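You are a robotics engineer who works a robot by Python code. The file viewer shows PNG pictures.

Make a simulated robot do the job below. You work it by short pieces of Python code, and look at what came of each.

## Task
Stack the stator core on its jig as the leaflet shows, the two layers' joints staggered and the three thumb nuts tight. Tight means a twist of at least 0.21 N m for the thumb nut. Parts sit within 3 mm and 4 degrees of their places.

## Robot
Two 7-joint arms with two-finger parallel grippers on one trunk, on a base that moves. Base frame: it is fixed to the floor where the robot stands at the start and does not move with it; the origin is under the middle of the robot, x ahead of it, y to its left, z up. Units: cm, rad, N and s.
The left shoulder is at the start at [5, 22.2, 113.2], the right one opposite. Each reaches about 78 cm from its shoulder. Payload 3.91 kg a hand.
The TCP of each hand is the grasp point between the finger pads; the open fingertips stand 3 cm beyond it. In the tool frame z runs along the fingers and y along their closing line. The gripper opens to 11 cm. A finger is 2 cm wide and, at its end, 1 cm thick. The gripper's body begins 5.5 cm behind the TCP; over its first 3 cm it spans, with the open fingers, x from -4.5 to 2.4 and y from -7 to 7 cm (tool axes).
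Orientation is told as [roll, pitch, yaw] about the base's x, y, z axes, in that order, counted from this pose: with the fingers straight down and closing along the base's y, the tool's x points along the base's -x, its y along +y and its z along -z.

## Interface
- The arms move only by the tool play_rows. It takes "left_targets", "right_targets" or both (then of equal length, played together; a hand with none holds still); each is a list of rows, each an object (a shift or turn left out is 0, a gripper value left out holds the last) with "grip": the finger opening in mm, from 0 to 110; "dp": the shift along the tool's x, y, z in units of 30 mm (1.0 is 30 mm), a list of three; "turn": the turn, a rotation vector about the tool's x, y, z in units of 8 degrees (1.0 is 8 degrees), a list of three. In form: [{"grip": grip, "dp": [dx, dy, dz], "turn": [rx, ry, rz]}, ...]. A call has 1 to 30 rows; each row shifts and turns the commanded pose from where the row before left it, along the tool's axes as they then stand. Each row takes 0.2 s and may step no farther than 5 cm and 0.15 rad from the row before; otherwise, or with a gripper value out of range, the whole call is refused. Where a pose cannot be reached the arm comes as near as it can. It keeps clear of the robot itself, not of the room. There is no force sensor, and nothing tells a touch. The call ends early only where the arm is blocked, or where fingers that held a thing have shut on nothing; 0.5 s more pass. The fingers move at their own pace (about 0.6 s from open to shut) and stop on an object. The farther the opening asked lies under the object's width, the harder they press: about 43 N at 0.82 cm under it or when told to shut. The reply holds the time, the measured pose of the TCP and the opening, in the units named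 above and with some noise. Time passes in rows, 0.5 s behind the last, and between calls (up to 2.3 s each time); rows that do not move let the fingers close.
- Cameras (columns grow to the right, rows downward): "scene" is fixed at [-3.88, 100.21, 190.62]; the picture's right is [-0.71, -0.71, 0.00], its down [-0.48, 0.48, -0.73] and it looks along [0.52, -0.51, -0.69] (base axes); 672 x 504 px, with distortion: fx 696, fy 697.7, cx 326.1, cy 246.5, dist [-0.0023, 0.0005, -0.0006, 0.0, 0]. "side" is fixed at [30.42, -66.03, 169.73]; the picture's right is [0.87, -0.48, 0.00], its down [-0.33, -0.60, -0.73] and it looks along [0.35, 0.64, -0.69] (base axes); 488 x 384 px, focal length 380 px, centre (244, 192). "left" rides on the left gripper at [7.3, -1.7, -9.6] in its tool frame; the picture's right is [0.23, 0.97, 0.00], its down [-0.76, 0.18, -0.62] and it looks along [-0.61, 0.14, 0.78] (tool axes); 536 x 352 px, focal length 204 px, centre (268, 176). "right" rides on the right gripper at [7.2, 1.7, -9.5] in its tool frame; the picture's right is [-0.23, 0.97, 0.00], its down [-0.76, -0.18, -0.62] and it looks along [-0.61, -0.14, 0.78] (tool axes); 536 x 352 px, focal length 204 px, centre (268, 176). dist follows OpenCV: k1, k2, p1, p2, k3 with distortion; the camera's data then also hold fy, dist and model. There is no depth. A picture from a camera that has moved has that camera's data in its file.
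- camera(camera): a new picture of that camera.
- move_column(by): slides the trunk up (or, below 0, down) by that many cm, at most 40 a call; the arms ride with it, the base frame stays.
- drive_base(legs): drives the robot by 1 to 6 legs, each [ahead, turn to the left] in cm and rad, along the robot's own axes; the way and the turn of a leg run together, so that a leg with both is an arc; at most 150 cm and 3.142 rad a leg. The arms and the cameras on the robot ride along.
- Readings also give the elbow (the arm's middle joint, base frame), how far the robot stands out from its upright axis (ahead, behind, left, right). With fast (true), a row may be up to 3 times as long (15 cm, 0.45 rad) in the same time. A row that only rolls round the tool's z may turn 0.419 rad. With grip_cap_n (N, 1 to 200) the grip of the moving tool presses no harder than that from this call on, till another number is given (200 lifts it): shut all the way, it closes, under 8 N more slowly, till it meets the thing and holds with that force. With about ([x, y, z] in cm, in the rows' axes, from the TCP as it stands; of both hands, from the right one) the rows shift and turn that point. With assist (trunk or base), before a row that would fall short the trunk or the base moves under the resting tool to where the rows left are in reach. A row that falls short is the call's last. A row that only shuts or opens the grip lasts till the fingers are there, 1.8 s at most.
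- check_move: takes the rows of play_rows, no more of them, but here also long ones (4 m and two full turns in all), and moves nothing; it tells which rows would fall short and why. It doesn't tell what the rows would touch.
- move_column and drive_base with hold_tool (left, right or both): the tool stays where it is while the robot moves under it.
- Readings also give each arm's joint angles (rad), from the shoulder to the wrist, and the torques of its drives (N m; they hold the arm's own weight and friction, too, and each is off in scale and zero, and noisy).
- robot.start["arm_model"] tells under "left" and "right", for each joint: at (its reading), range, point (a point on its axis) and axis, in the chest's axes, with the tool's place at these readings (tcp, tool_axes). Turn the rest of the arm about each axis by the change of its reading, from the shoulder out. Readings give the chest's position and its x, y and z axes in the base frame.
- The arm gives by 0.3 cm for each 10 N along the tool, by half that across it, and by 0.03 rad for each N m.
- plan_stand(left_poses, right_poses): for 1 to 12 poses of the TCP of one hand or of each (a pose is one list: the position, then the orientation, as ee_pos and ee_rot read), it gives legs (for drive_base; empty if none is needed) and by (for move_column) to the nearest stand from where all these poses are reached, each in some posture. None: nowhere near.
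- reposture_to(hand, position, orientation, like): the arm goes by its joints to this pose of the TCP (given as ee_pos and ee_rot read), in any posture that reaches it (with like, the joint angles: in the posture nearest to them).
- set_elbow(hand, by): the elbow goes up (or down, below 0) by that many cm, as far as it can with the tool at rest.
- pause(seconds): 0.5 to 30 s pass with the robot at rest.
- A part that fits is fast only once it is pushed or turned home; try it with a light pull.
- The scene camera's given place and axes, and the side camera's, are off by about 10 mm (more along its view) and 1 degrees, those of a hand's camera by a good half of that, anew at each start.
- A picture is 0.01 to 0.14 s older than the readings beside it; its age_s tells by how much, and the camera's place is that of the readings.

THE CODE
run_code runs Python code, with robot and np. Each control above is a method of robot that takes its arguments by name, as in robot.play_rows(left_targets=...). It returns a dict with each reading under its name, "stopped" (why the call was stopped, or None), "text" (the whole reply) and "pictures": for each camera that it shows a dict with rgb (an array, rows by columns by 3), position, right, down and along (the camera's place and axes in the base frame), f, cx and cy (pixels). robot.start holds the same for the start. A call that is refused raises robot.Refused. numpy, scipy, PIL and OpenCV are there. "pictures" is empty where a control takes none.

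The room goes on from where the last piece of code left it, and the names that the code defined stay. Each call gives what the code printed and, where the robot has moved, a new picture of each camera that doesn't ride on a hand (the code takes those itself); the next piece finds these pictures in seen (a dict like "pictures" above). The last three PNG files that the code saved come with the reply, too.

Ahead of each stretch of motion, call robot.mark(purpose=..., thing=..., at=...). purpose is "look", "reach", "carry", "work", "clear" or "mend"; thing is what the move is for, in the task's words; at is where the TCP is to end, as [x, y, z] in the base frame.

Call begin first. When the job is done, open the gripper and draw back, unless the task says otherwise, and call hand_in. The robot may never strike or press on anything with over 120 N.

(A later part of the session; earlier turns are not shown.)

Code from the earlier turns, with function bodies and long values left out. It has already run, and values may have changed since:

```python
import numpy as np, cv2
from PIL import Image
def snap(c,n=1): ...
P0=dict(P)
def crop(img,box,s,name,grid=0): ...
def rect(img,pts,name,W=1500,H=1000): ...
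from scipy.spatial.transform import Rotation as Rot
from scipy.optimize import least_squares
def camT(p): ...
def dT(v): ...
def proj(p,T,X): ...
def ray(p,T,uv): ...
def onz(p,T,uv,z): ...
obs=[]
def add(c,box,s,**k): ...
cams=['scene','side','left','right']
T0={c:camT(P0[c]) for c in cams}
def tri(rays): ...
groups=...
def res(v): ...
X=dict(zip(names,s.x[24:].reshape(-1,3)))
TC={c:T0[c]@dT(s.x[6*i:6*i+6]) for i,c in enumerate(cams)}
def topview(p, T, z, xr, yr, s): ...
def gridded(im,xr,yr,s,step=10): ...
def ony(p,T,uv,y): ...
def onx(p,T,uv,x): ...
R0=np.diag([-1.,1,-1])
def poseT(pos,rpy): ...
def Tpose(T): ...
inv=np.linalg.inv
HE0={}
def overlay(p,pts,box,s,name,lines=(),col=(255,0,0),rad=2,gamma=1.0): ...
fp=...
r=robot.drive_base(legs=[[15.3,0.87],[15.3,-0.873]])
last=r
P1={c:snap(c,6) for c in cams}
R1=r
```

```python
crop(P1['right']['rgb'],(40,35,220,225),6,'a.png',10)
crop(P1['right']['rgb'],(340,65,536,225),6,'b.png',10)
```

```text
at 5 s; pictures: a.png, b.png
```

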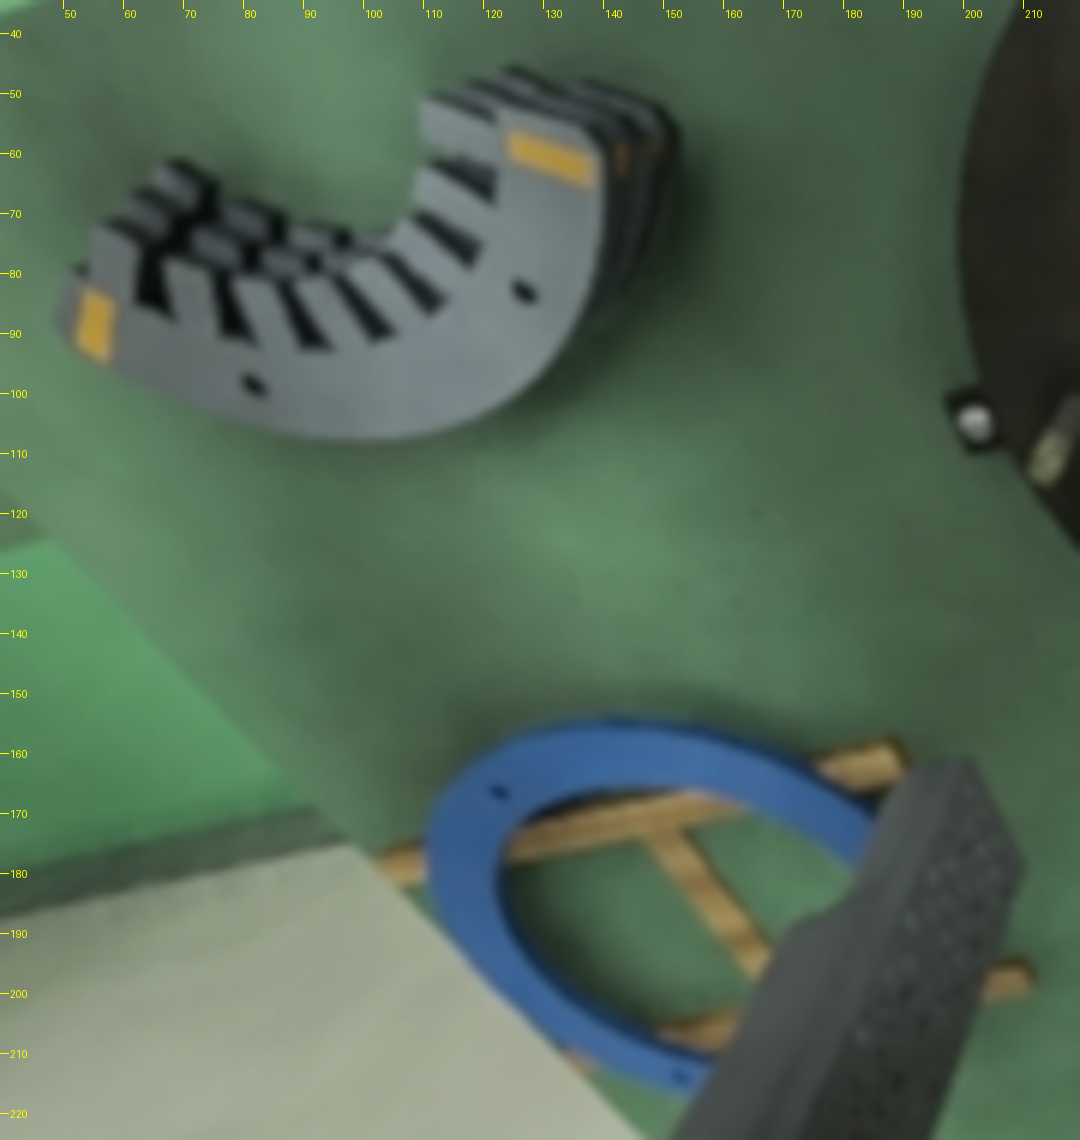

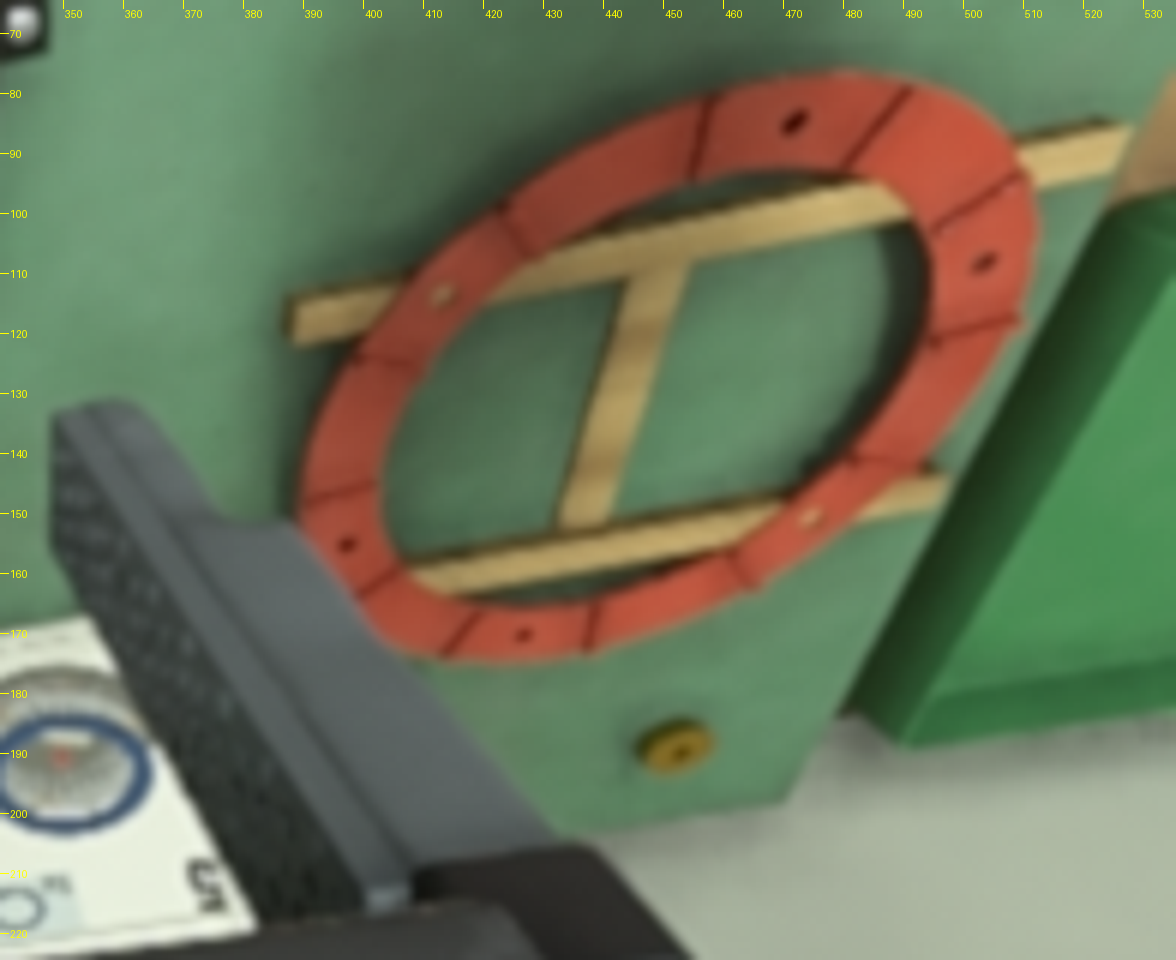

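```python
def mkHE(sg,pos):
    a=np.radians(13)*sg; t=np.arcsin(0.6232)
    right=np.array([np.sin(a),np.cos(a),0]); hz=np.array([-np.cos(a),np.sin(a),0])
    along=hz*np.sin(t)+np.array([0,0,np.cos(t)]); down=np.cross(along,right)
    T=np.eye(4); T[:3,:3]=np.array([right,down,along]).T; T[:3,3]=pos; return T
HEn={'left':mkHE(1,[7.28,-1.68,-9.58]),'right':mkHE(-1,[7.22,1.66,-9.49])}
def logT(T): return np.r_[T[:3,3],Rot.from_matrix(T[:3,:3]).as_rotvec()]
def toolT(h,p,r):
    A=poseT(r[h+'_ee_pos'],r[h+'_ee_rot']); B=camT(p)@inv(HEn[h])
    return A@dT(0.5*logT(inv(A)@B))
V={}
for c in ['scene','side']: V[c]=dict(c=c,p=P0[c],T=T0[c])
for h in ['left','right']:
    V[h]=dict(c=h,p=P0[h],T=toolT(h,P0[h],robot.start))
    V[h+'1']=dict(c=h,p=P1[h],T=toolT(h,P1[h],R1))
add('right1',(190,0),7,g270=(429,99),s240=(698,201),p300=(244,324),p180=(954,558),g150=(952,756),g30=(277,916),p60=(459,993),s120=(808,966),s0=(167,797),b0=(88,737),b180=(1075,482),lc=(377,634),ld=(724,542),la=(735,627),lb=(401,713))
add('left1',(0,20),7,p180=(707,412),g150=(821,638),p60=(130,659),s120=(509,795),b180=(980,408),lc=(15,175),ld=(498,279),la=(538,377),lb=(65,281))
add('left1',(190,0),5,Lh1=(279,288),Lh2=(624,320),Ly1=(163,160),Ly2=(760,220),r0=(146,773),r1=(389,744),r2=(528,897),r3=(438,1037),r4=(245,1058),r5=(97,944))
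add('right1',(40,35),6,Rh1=(524,292),Rh2=(253,385),Ry1=(550,159),Ry2=(95,324),u1=(499,792),u2=(680,1077))
add('right1',(340,65),6,r0=(443,295),r1=(795,122),r2=(985,263),r3=(811,517),r4=(524,635),r5=(348,544),n2=(682,752))
# fingertip corners: (hand, sx, sy, width, uv)
fobs=[]
def addf(h,box,s,w,pts):
    for (sx,sy),(X,Y) in pts.items(): fobs.append((h,sx,sy,w,np.array([box[0]+X/s,box[1]+Y/s])))
addf('left',(120,100),5,11.0,{(1,-1):(359,105),(-1,-1):(361,237),(1,1):(1135,271),(-1,1):(1078,372)})
addf('right',(40,35),6,11.0,{(1,-1):(972,756),(-1,-1):(1029,866)})
addf('right',(340,65),6,11.0,{(1,1):(50,411),(-1,1):(48,548)})
def BA(extra=None,verbose=True):
    global X,TC,HE,VT
    names=sorted({o[1] for o in obs if sum(q[1]==o[1] for q in obs)>1})
    hv=[k for k in V if V[k]['c'] in HEn]
    n0=24+6*len(hv)
    def unpack(v):
        he={'left':HEn['left']@dT(v[12:18]),'right':HEn['right']@dT(v[18:24])}
        D={c:T0[c]@dT(v[6*i:6*i+6]) for i,c in enumerate(cams[:2])}
        for j,k in enumerate(hv): D[k]=V[k]['T']@dT(v[24+6*j:30+6*j])@he[V[k]['c']]
        return he,D,dict(zip(names,v[n0+2:].reshape(-1,3)))
    byv={k:[(n,uv) for c,n,uv in obs if c==k and n in names] for k in V}
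    def res(v):
        he,D,Xx=unpack(v)
        out=[((proj(V[k]['p'],D[k],np.array([Xx[n] for n,_ in l]))-np.array([uv for _,uv in l]))/0.25).ravel() for k,l in byv.items() if l]
        for i in range(4):
            k=1 if i<2 else 0.6
            out.append(v[6*i:6*i+3]/(0.8*k)); out.append(v[6*i+3:6*i+6]/(0.014*k))
        for j in range(len(hv)):
            out.append(v[24+6*j:27+6*j]/0.04); out.append(v[27+6*j:30+6*j]/0.0008)
        for g in groups:
            z=np.array([Xx[n][2] for n in g if n in Xx]); out.append((z-z.mean())/0.02)
        for h,sx,sy,w,uv in fobs:
            out.append((proj(P0[h],he[h],np.array([sx*(1+v[n0]),sy*(w/2+v[n0+1]),3.]))[0]-uv)/0.4)
        out.append([v[n0]/0.1,v[n0+1]/0.02])
        return np.concatenate(out)
    _,D,_=unpack(np.zeros(n0+2+3*len(names)))
    X0=np.array([tri([(D[c][:3,3],ray(V[c]['p'],D[c],uv)[0]) for c,m,uv in obs if m==n]) for n in names])
    s=least_squares(res,np.r_[np.zeros(n0+2),X0.ravel()],loss='soft_l1',f_scale=1.5)
    HE,VT,X=unpack(s.x); TC={c:VT[c] for c in cams[:2]}
    if verbose:
        C=np.sqrt(np.diag(inv(s.jac.T@s.jac)))
        print(s.cost,len(s.fun)); print(s.x[:n0].reshape(-1,6),s.x[n0:n0+2]); print('sd',C[:24].reshape(4,6))
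        for h in HE: print(h,HE[h][:3,3])
        for i,n in enumerate(names): print(n,X[n],C[n0+2+3*i:n0+5+3*i])
        for h,sx,sy,w,uv in fobs: print(h,sx,sy,proj(P0[h],HE[h],np.array([sx*(1+s.x[n0]),sy*(w/2+s.x[n0+1]),3.]))[0]-uv)
BA()
```

```text
94.15209723969302 386
[[-0.613  0.703  0.127 -0.01  -0.006  0.018]
 [ 0.547  0.073 -0.15  -0.005 -0.006  0.004]
 [-0.044 -0.208 -0.201 -0.004 -0.008 -0.006]
 [-0.48  -0.721 -1.199 -0.004  0.003 -0.011]
 [ 0.01   0.019 -0.025  0.    -0.    -0.001]
 [ 0.006 -0.045  0.003  0.     0.     0.001]
 [ 0.022  0.006  0.009  0.     0.    -0.   ]
 [-0.045  0.013  0.009 -0.    -0.001  0.   ]] [-0.024 -0.001]
sd [[0.204 0.218 0.211 0.001 0.002 0.001]
 [0.226 0.219 0.233 0.002 0.002 0.002]
 [0.028 0.036 0.064 0.002 0.001 0.001]
 [0.026 0.032 0.068 0.002 0.001 0.001]]
left [ 7.551 -1.788 -9.608]
right [ 8.605  1.488 -9.979]
Lh1 [57.603 45.943 88.333] [0.072 0.055 0.092]
Lh2 [56.284 56.85  88.335] [0.077 0.068 0.092]
Ly1 [55.019 42.173 88.335] [0.069 0.05  0.092]
Ly2 [52.88 59.95 88.33] [0.075 0.071 0.092]
Rh1 [ 56.828 -14.135  88.338] [0.094 0.08  0.092]
Rh2 [ 57.186 -25.118  88.341] [0.105 0.102 0.093]
Ry1 [ 53.683 -10.802  88.334] [0.089 0.074 0.092]
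Ry2 [ 54.276 -28.698  88.328] [0.106 0.105 0.092]
b0 [64.957 -2.811 85.73 ] [0.096 0.071 0.105]
b180 [65.055 27.645 85.733] [0.08  0.052 0.105]
g150 [71.382 23.335 87.538] [0.088 0.055 0.098]
g270 [52.486 12.458 87.537] [0.072 0.048 0.098]
g30 [71.384  1.494 87.535] [0.102 0.069 0.099]
la [66.215 17.591 86.781] [0.086 0.053 0.1  ]
lb [66.216  7.276 86.773] [0.092 0.062 0.1  ]
lc [63.996  7.318 86.734] [0.087 0.065 0.102]
ld [63.943 17.582 86.775] [0.082 0.053 0.099]
n1 [50.469 36.333 86.229] [0.07  0.052 0.103]
n2 [105.776  58.304  86.227] [0.159 0.114 0.105]
p180 [65.116 23.416 89.499] [0.077 0.047 0.096]
p300 [55.548  6.928 89.502] [0.075 0.052 0.097]
p60 [74.59   6.887 89.511] [0.097 0.064 0.097]
r0 [77.996 42.465 86.384] [0.101 0.068 0.104]
r1 [74.293 52.859 86.406] [0.097 0.073 0.104]
r2 [81.37  61.283 86.414] [0.113 0.09  0.105]
r3 [92.112 59.286 86.39 ] [0.136 0.098 0.105]
r4 [95.95  49.026 86.406] [0.137 0.091 0.105]
r5 [88.875 40.611 86.406] [0.122 0.077 0.104]
s0 [65.132  1.434 92.525] [0.092 0.062 0.1  ]
s120 [74.638 17.886 92.522] [0.091 0.06  0.099]
s240 [55.594 17.911 92.526] [0.069 0.051 0.1  ]
u0 [ 86.932 -15.228  87.151] [0.142 0.108 0.11 ]
u1 [ 74.678 -29.821  87.153] [0.13  0.113 0.109]
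u2 [ 93.393 -33.156  87.156] [0.165 0.133 0.11 ]
left 1 -1 [0.306 0.354]
left -1 -1 [-0.015 -0.83 ]
left 1 1 [-0.065 -0.029]
left -1 1 [-0.134  0.228]
right 1 -1 [-0.268 -0.161]
right -1 -1 [-0.06   0.468]
right 1 1 [ 0.234 -0.154]
right -1 1 [-0.127 -0.025]
at 5 s; pictures: none, as the robot has not moved
```

```python
def Rz(a):
    T=np.eye(4); T[:2,:2]=[[np.cos(a),-np.sin(a)],[np.sin(a),np.cos(a)]]; return T
def Tr(x,y,z):
    T=np.eye(4); T[:3,3]=[x,y,z]; return T
def ap(T,P): return np.atleast_2d(P)@T[:3,:3].T+T[:3,3]
def segframe(hm,hp):
    # hm hole at -30deg, hp at +30deg; frame at ring centre, top face, x to apex
    d=hp-hm; a=np.arctan2(d[1],d[0])-np.pi/2; m=(hm+hp)/2
    return Tr(*m)@Rz(a)@Tr(-11*np.cos(np.pi/6),0,0)
SL=segframe(X['Lh1'],X['Lh2']); SR=segframe(X['Rh2'],X['Rh1'])
print(logT(SL),logT(SR))
def planeview(p,T,F,xr,yr,s,z=0):
    return topview(p,inv(F)@T,z,xr,yr,s)
xr,yr=(1,14),(-13,13)
ims=[gridded(planeview(V[k]['p'],VT[k],SL,xr,yr,45),xr,yr,45,2) for k in ['left1','scene']]
Image.fromarray(np.vstack(ims)).save('a.png')
# kinematics
AM=robot.start['arm_model']
def FK(h,q):
    m=AM[h]; T=np.eye(4); el=None
    for i in range(7):
        a=np.array(m['axis'][i]); p=np.array(m['point'][i]); R=Rot.from_rotvec(a/np.linalg.norm(a)*(q[i]-m['at'][i])).as_matrix()
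        J=np.eye(4); J[:3,:3]=R; J[:3,3]=p-R@p; T=T@J
        if i==2: el=ap(T,m['point'][3])[0]
    E=np.eye(4); E[:3,:3]=np.array(m['tool_axes']).T; E[:3,3]=m['tcp']
    return T@E,el
def chestT(r):
    T=np.eye(4); T[:3,:3]=np.array(r['chest axes']).T; T[:3,3]=r['chest position']; return T
for h in HE: print(Tpose(chestT(last)@FK(h,last[h+'_joint angles'])[0]),Tpose(V[h+'1']['T']))
print(last['left_joint angles'],last['left_ee_pos'],last['left_ee_rot'])
```

```text
[47.486 50.253 88.334  0.     0.     0.12 ] [ 47.486 -19.936  88.339   0.      0.      0.033]
[ 58.946  50.305 115.376   0.002  -0.001  -0.028] [ 59.004  50.274 115.258  -0.001   0.     -0.025]
[ 61.418  13.836 120.716   0.002  -0.     -0.025] [ 61.462  13.651 120.623   0.      0.     -0.028]
[0.208, 2.072, 0.182, 1.911, 2.178, -1.752, 0.389] [58.97, 50.25, 115.24] [0.0, 0.0, -0.025]
at 5 s; pictures: a.png
```

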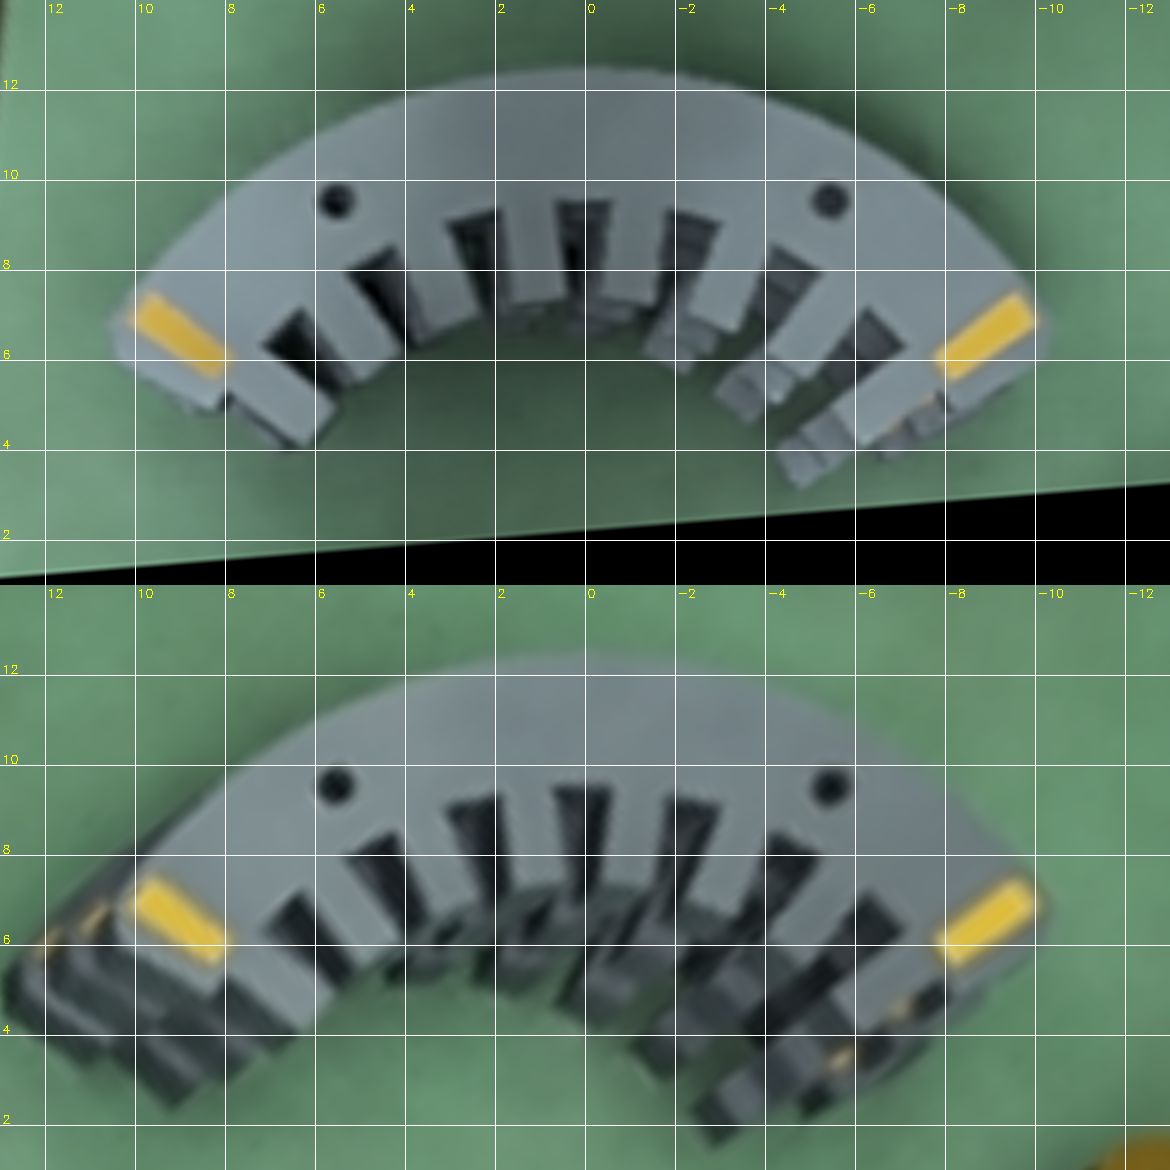

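```python
def triv(l):
    Xp=tri([(VT[k][:3,3],ray(V[k]['p'],VT[k],uv)[0]) for k,uv in l])
    return Xp,[np.round(proj(V[k]['p'],VT[k],Xp)[0]-uv,2) for k,uv in l]
print(triv([('scene',(95+891/6,210+124/6)),('side',(120+964/7,88+372/7))]))
print(triv([('right1',(340+786/6,65+802/6)),('side',(120+992/7,88+25/7)),('scene',(63.5,261))]))
def seg_outline(Ro=12.5,Ry=9.5,Rt=7.4,w=0.6,rh=0.4,step=0.25):
    # list of polylines; the material lies on the left of the direction of travel
    L=[]
    a=np.radians(np.arange(-56,56.01,np.degrees(step/Ro))); L.append(('outer',np.c_[Ro*np.cos(a),Ro*np.sin(a)]))
    for k in range(8):
        t=np.radians(-52.5+15*k); R=Rz(t)[:2,:2]
        xs=np.arange(Rt+0.25,Ry-0.25,step)
        L.append(('side',np.c_[xs,np.full(len(xs),-w)]@R.T)); L.append(('side',np.c_[xs[::-1],np.full(len(xs),w)]@R.T))
        ys=np.linspace(0.38,-0.38,4); L.append(('tip',np.c_[np.full(4,Rt),ys]@R.T))
    for k in range(7):
        t=np.radians(-45+15*k); R=Rz(t)[:2,:2]; ys=np.linspace(0.38,-0.38,4); L.append(('root',np.c_[np.full(4,Ry),ys]@R.T))
    for sg in(-1,1):
        a=-np.linspace(0,2*np.pi,13)[:-1]; L.append(('hole',np.c_[11*np.cos(np.pi/6)+rh*np.cos(a),sg*5.5+rh*np.sin(a)]))
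    return L
pts=np.vstack([l for _,l in seg_outline()]); pts=np.c_[pts,np.zeros(len(pts))]
corner=np.array([[7.4*np.cos(np.radians(52.5))-0.6*np.sin(np.radians(52.5)),7.4*np.sin(np.radians(52.5))+0.6*np.cos(np.radians(52.5)),0]])
lad=np.vstack([corner*[1,sg,1]+[0,0,-z] for z in np.arange(0,4.01,0.4) for sg in(1,-1)])
overlay(P0['scene'],proj(P0['scene'],VT['scene'],ap(SL,np.vstack([pts,lad]))),(250,318,345,422),11,'a.png',gamma=0.7);
```

```text
(array([91.221, 33.439, 85.155]), [array([-0.13, -0.16]), array([-0.08,  0.1 ])])
(array([112.75 ,  66.223,  84.485]), [array([-0.28, -0.75]), array([ 0.23, -0.41]), array([ 0.02, -0.21])])
at 5 s; pictures: a.png
```

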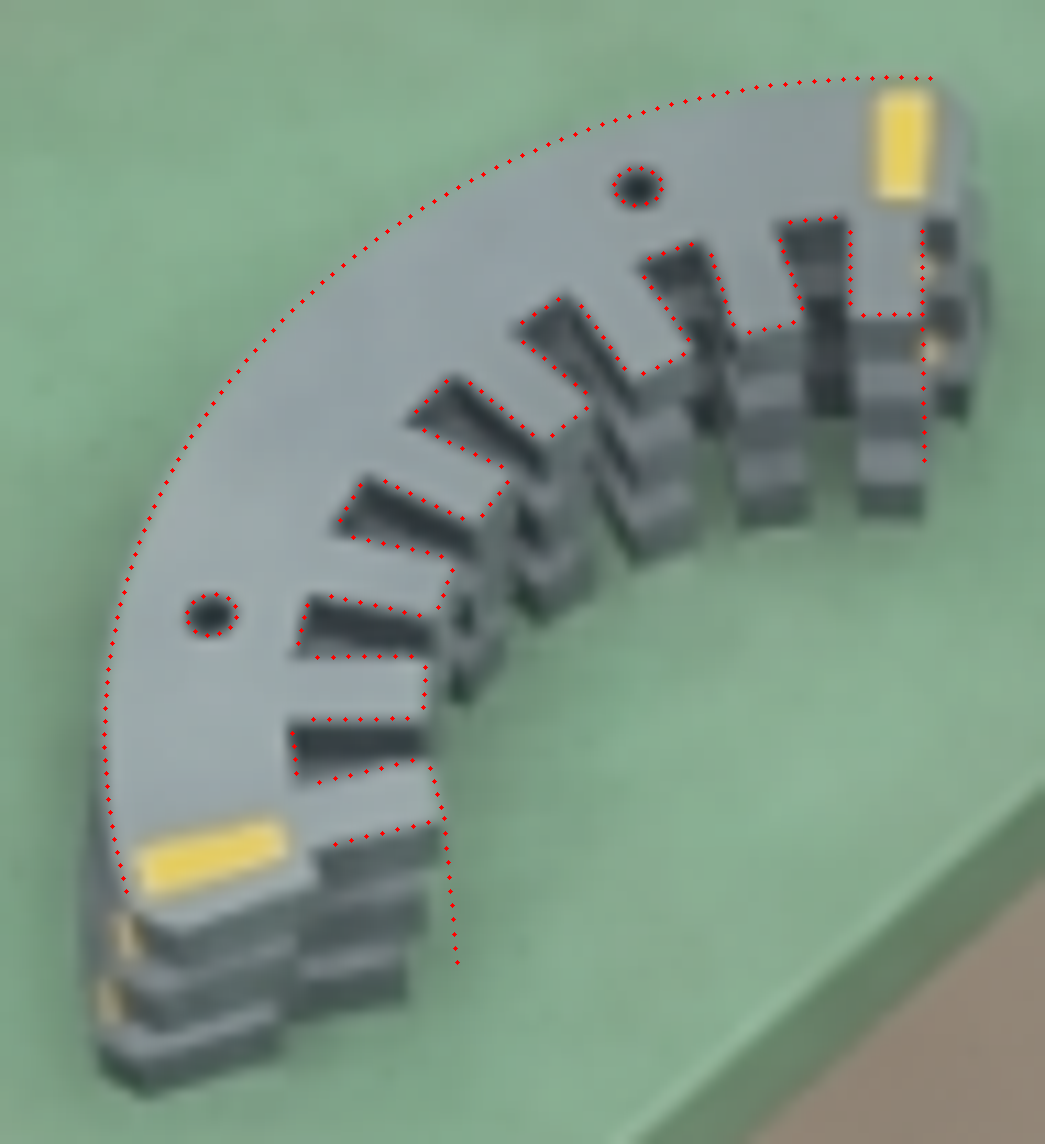

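```python
from scipy.ndimage import gaussian_filter1d
def handT(x,y,z,yaw): return poseT([x,y,z],[0,0,yaw])
CMD={h:V[h+'1']['T'].copy() for h in HE}; GR={'left':110.,'right':110.}
YAW={h:Tpose(CMD[h])[5] for h in HE}
def vec(T,ref):
    v=Tpose(T); v[5]=ref+(v[5]-ref+np.pi)%(2*np.pi)-np.pi; return v
def cur(h): return vec(CMD[h],YAW[h])
def path(h,wps,v=4.2,w=0.14,blend=0.7,n=None,ramp=(1.5,2.0)):
    """wps: 6-vectors (x,y,z,roll,pitch,yaw), yaw unwrapped. returns poses, one a row"""
    W=np.array([cur(h)]+[np.array(q,float) for q in wps])
    d=np.diff(W,axis=0); L=np.maximum(np.linalg.norm(d[:,:3],axis=1)/v,np.linalg.norm(d[:,3:],axis=1)/w)+1e-6
    S=np.r_[0,np.cumsum(L)]; ss=np.linspace(0,S[-1],600)
    Q=np.array([np.interp(ss,S,W[:,i]) for i in range(6)]).T
    if len(W)>2 and blend>0:
        ext=np.vstack([2*Q[0]-Q[:0:-1],Q,2*Q[-1]-Q[-2::-1]])
        Q=gaussian_filter1d(ext,blend/(ss[1]),axis=0)[599:1199]
    if n is None: n=max(1,int(np.ceil(S[-1]+sum(ramp)/2)))
    t=np.linspace(0,n,n*20+1); vel=np.minimum(1,np.minimum(t/ramp[0],(n-t)/ramp[1]))+1e-9
    u=np.cumsum(vel); u=(u-u[0])/(u[-1]-u[0])*S[-1]; u=u[20::20]
    out=np.array([np.interp(u,ss,Q[:,i]) for i in range(6)]).T; out[-1]=W[-1]
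    return out
def torows(h,Q,grip=None):
    T=CMD[h]; rows=[]
    for i,q in enumerate(Q):
        N=poseT(q[:3],q[3:]); d=logT(inv(T)@N); T=N
        row={'dp':[float(a) for a in d[:3]/3.0],'turn':[float(a) for a in d[3:]/np.radians(8)]}
        if grip is not None:
            g=grip[i] if hasattr(grip,'__len__') else grip
            if g is not None: row['grip']=float(g)
        rows.append(row)
    return rows
LOG=[]
def play(Qs,grips={},check=False,quiet=False,**kw):
    global last
    args={h+'_targets':torows(h,Q,grips.get(h)) for h,Q in Qs.items()}
    if check: return robot.check_move(**args)['text']
    r=robot.play_rows(**args,**kw); last=r; LOG.append(r)
    for h,Q in Qs.items():
        CMD[h]=poseT(Q[-1][:3],Q[-1][3:]); YAW[h]=Q[-1][5]
        m=vec(poseT(r[h+'_ee_pos'],r[h+'_ee_rot']),YAW[h])
        if not quiet:
            print(h,len(Q),'rows t',r['t'],'cmd',Q[-1],'err',m-Q[-1],'w',r[h+'_grip_width'])
            print('   q',r[h+'_joint angles'],'tau',r[h+'_joint torques'],'el',r[h+'_elbow'],'chest',r['chest position'])
    if r['stopped']: print('STOPPED',r['stopped'],r['text'])
    return r
def look(h,name=None,n=6):
    p=snap(h,n); v=dict(c=h,p=p,T=toolT(h,p,last),w=last[h+'_grip_width'],r=last)
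    if name: V[name]=v
    return v
gL=ap(SL,[9.9,0,0])[0]; gR=ap(SR,[9.9,0,0])[0]
aL=logT(SL)[5]; aR=logT(SR)[5]
QR=path('right',[[gR[0],gR[1],104,0,0,aR-np.pi/2]])
QL=path('left',[[gL[0],gL[1],95,0,0,aL-np.pi/2]],n=len(QR))
print(len(QL),play({'left':QL,'right':QR},check=True))
```

```text
13 every row is in reach
at 5 s; pictures: scene, side
```

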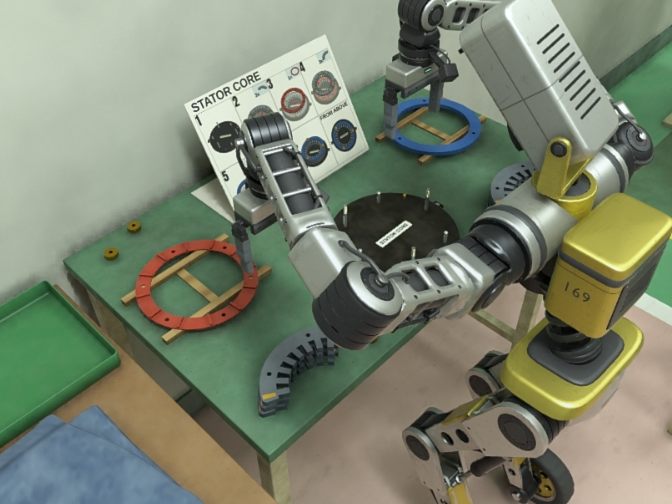

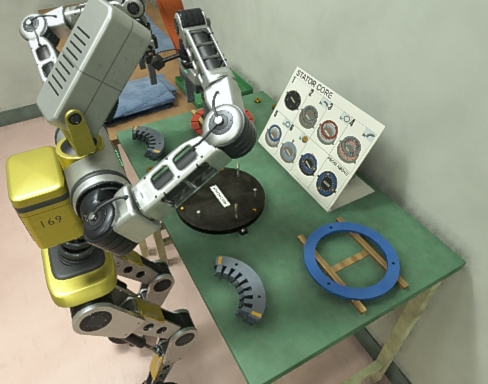

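```python
robot.mark(purpose='reach',thing='first segment of the lower layer',at=[float(gL[0]),float(gL[1]),90.5])
play({'left':QL,'right':QR},{'left':72,'right':72})
vl=look('left','left2'); vr=look('right','right2')
for h,v,S,nm in [('left',vl,SL,'l.png'),('right',vr,SR,'r.png')]:
    print(vec(v['T'],YAW[h])-cur(h))
    w=v['w']/2
    fp=np.array([[x,y,3] for x in(-1,1) for y in (-w,w)])
    overlay(v['p'],np.vstack([proj(v['p'],v['T']@HE[h],ap(S,pts)),proj(v['p'],HE[h],fp)]),(0,0,536,260),3,nm,rad=1,gamma=0.8)
```

```text
left 13 rows t 8.2 cmd [57.315 51.442 95.     0.     0.    -1.45 ] err [-0.055  0.008 -0.12  -0.004  0.003 -0.002] w 7.2
   q [0.529, 1.843, -0.648, 2.213, 1.702, -1.354, -0.951] tau [4.04, 8.7, 5.09, -0.89, 0.09, 0.0, 0.15] el [31.81, 63.07, 119.67] chest [27.38, 12.16, 113.31]
right 13 rows t 8.2 cmd [ 57.38  -19.614 104.      0.      0.     -1.538] err [ 0.13   0.174 -0.06  -0.003 -0.001 -0.002] w 7.18
   q [2.128, 1.386, -1.787, 2.246, 1.861, -1.77, 2.389] tau [5.73, -3.95, 4.37, -0.3, 0.03, -0.1, 0.13] el [37.57, -39.35, 116.74] chest [27.38, 12.16, 113.31]
[-0.019 -0.022 -0.094 -0.004  0.002 -0.002]
[ 0.087  0.179 -0.008 -0.003 -0.002 -0.003]
at 8 s; pictures: scene, side, l.png, r.png
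```

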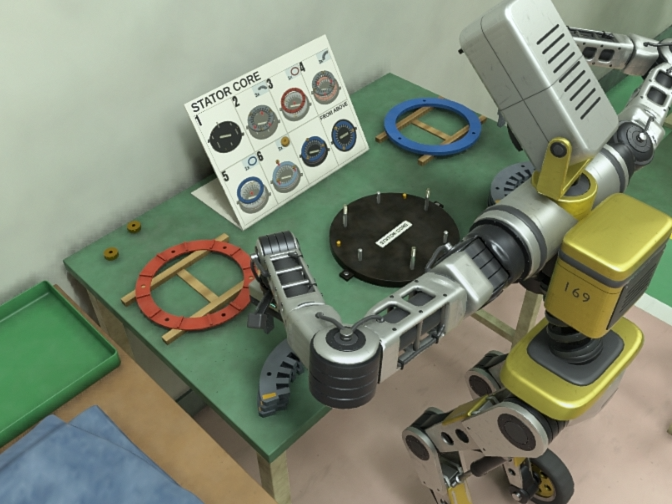

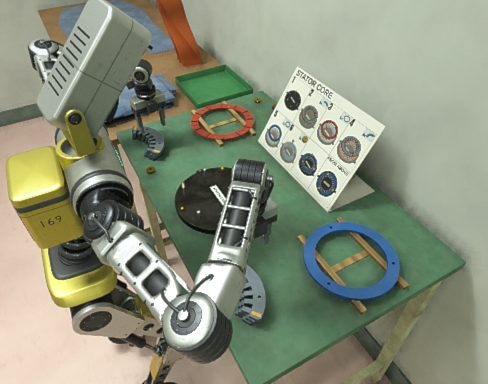

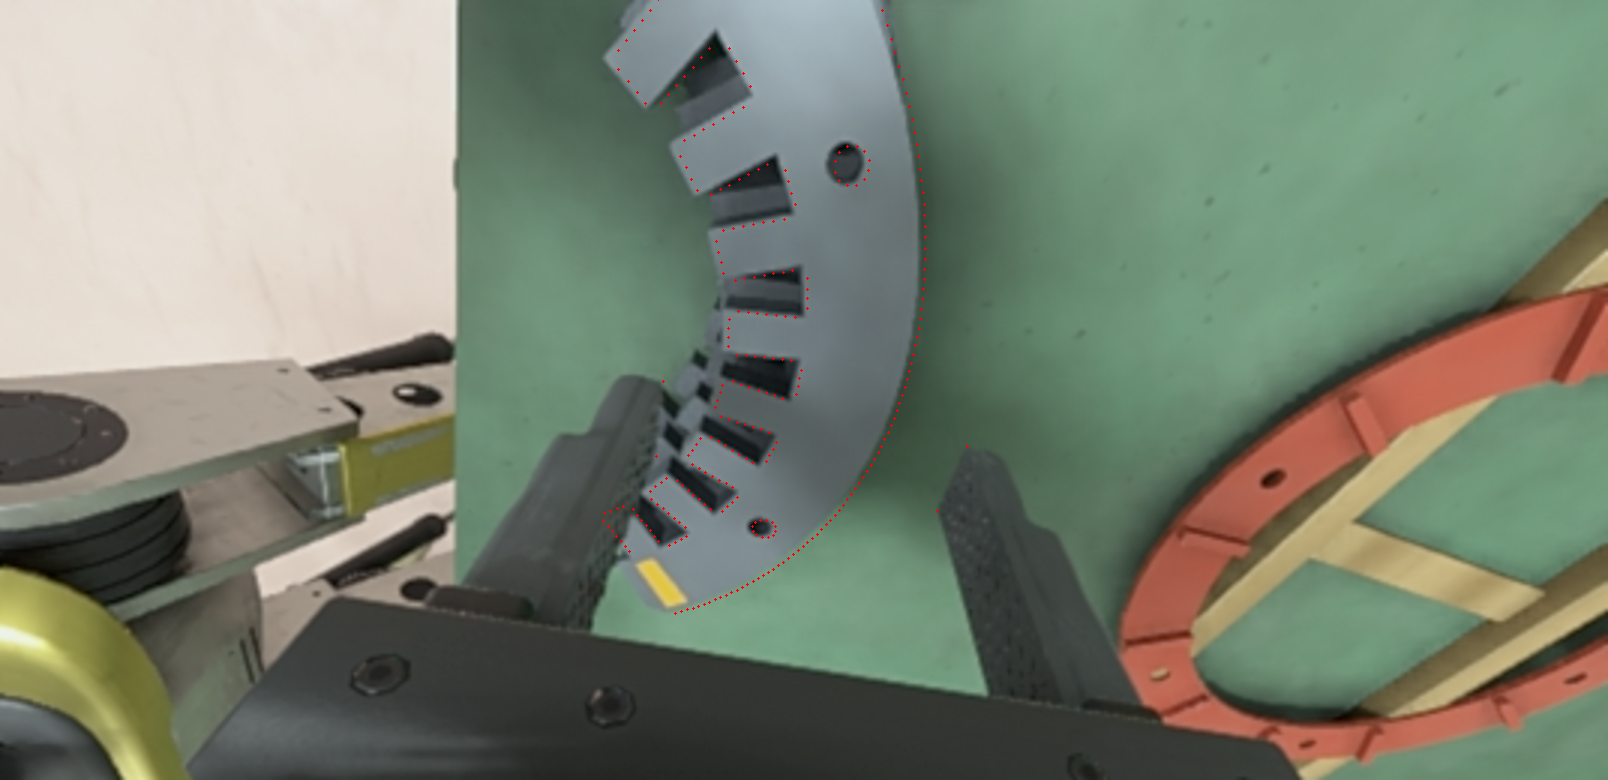

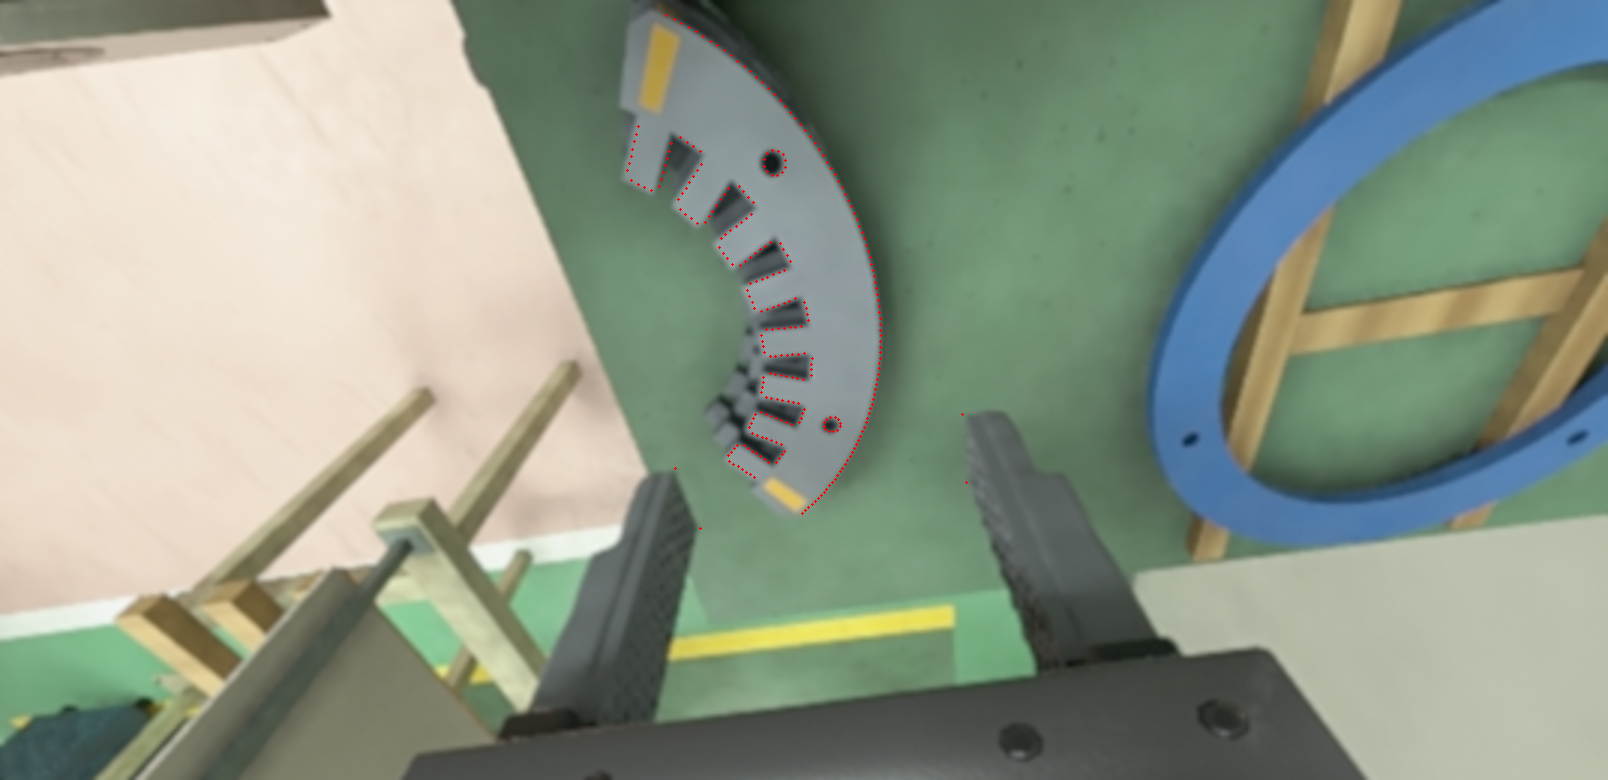

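```python
from scipy.ndimage import map_coordinates
def edgeset(L,z=0):
    Pm=[];Nm=[];K=[]
    for k,l in L:
        if k=='hole': t=np.roll(l,-1,0)-np.roll(l,1,0)
        else: t=np.gradient(l,axis=0)
        t/=np.linalg.norm(t,axis=1)[:,None]
        Pm.append(np.c_[l,np.full(len(l),z)]); Nm.append(np.c_[t[:,1],-t[:,0],np.zeros(len(l))]); K+=[k]*len(l)
    return np.vstack(Pm),np.vstack(Nm),np.array(K)
def gmask(h,w,pad=2):
    m=np.zeros((352,536),np.uint8); p=P0[h]
    for sg in(-1,1):
        for (x0,y1,z0,z1) in [(1.05,1.05,-5.5,3.0),(1.1,1.7,-5.5,1.6),(1.6,2.2,-5.5,-3.2)]:
            B=np.array([[x,sg*(w/2+y),z] for x in(-x0,x0) for y in(0,y1) for z in(z0,z1)])
            cv2.fillConvexPoly(m,cv2.convexHull(np.round(proj(p,HE[h],B)-.5).astype(np.int32)),1)
    body={'left':[(108,198),(425,246),(462,303),(536,352),(0,352),(0,330),(62,255)],'right':[(138,249),(424,214),(461,274),(536,352),(85,352),(113,300)]}[h]
    cv2.fillPoly(m,[np.array(body,np.int32)],1)
    return cv2.dilate(m,np.ones((2*pad+1,2*pad+1),np.uint8))>0
def findedges(p,Tc,Pw,Nw,rng,mask=None,thr=5,Tw=None):
    uv=proj(p,Tc,Pw); tw=np.cross(Nw,[0,0,1.]) if Tw is None else Tw
    t=proj(p,Tc,Pw+0.01*tw)-uv; t/=np.linalg.norm(t,axis=1)[:,None]+1e-12; n=np.c_[t[:,1],-t[:,0]]
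    n*=np.sign(np.sum(n*(proj(p,Tc,Pw+0.01*Nw)-uv),axis=1))[:,None]
    H,W=p['rgb'].shape[:2]
    ok=(uv[:,0]>rng+2)&(uv[:,0]<W-rng-2)&(uv[:,1]>rng+2)&(uv[:,1]<H-rng-2)&(((Pw-Tc[:3,3])@Tc[:3,2])>1)
    if mask is not None: ok&=~mask[np.clip(uv[:,1].astype(int),0,H-1),np.clip(uv[:,0].astype(int),0,W-1)]
    s=np.arange(-rng-1,rng+1.01,0.2); q=uv[:,None,:]+s[None,:,None]*n[:,None,:]-0.5
    img=p['rgb'].astype(float)
    prof=0
    for o in(-0.6,0,0.6):
        qq=q+o*t[:,None,:]
        prof=prof+np.stack([map_coordinates(img[...,c],[qq[...,1],qq[...,0]],order=1,mode='nearest') for c in range(3)],-1)/3
    g=np.linalg.norm(gaussian_filter1d(prof,2.5,axis=1,order=1),axis=-1)*5
    pk=np.zeros_like(g,bool); pk[:,1:-1]=(g[:,1:-1]>=g[:,:-2])&(g[:,1:-1]>g[:,2:]); pk&=(np.abs(s)<=rng)[None]
    sc=np.where(pk&(g>thr),np.sqrt(g)*np.exp(-0.5*(s/(0.7*rng))**2)[None],0); j=sc.argmax(1); i=np.arange(len(j)); ok&=sc[i,j]>0
    j=np.clip(j,1,len(s)-2); a,b,c=g[i,j-1],g[i,j],g[i,j+1]; d=s[j]+0.2*np.clip(0.5*(a-c)/(a-2*b+c-1e-9),-1,1)
    return ok,uv+d[:,None]*n,n
def fitpart(views,F,E,dof=(0,1,2,3,4,5),rngs=(4,2.5,1.5,1.2),piv=(0,0,0),prior=None,ret=False):
    # views: (p,Tcam,mask)
    Pm,Nm,K=E; dof=list(dof); Pv=Tr(*piv); F0=F.copy(); x=np.zeros(len(dof))
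    def mk(x):
        v=np.zeros(6); v[dof]=x; return F0@Pv@dT(v)@inv(Pv)
    for rng in rngs:
        F=mk(x); M=[findedges(p,inv(F)@T,Pm,Nm,rng,m) for p,T,m in views]
        def res(x):
            G=inv(mk(x)); o=[np.sum((proj(p,G@T,Pm[ok])-e[ok])*n[ok],1)/0.3 for (p,T,_),(ok,e,n) in zip(views,M)]
            if prior is not None: o.append(x/np.array(prior)[dof])
            return np.concatenate(o)
        s=least_squares(res,x,loss='cauchy',f_scale=max(1,rng/1.5)); x=s.x
    F=mk(x); sd=np.sqrt(np.diag(np.linalg.pinv(s.jac.T@s.jac)))
    info=dict(n=len(s.fun),mad=np.median(np.abs(s.fun))*0.3,sd=sd,M=M,x=x)
    return F,info
ES=edgeset(seg_outline(rh=0.37))
for h,v,S in [('left',vl,SL),('right',vr,SR)]:
    T=v['T']@HE[h]; F,I=fitpart([(v['p'],T,gmask(h,v['w']))],S,ES,piv=(10,0,0))
    ok,e,n=I['M'][0]; print(h,I['x'],I['sd'],I['n'],I['mad'])
    Q=onz(v['p'],inv(F)@T,e,0); d=np.sum((Q-ES[0])*ES[1],1)
    print({k:round(float(np.median(d[ok&(ES[2]==k)])),3) for k in set(ES[2])})
crop(vl['p']['rgb'],(180,110,360,200),8,'a.png',10)
crop(vr['p']['rgb'],(190,120,370,210),8,'b.png',10)
crop(vl['p']['rgb'],(366,85,536,260),6,'c.png',10)
```

```text
left [-0.158  0.01  -0.054 -0.001  0.008  0.001] [0.004 0.005 0.013 0.002 0.005 0.001] 254 0.15063144671666578
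{np.str_('tip'): 0.014, np.str_('outer'): -0.001, np.str_('side'): 0.008, np.str_('hole'): -0.032, np.str_('root'): -0.027}
right [-0.075  0.058  0.232  0.011  0.002 -0.001] [0.005 0.007 0.037 0.004 0.008 0.001] 294 0.15253803050415318
{np.str_('tip'): 0.037, np.str_('outer'): 0.005, np.str_('side'): 0.034, np.str_('hole'): 0.036, np.str_('root'): -0.0}
at 8 s; pictures: a.png, b.png, c.png
```

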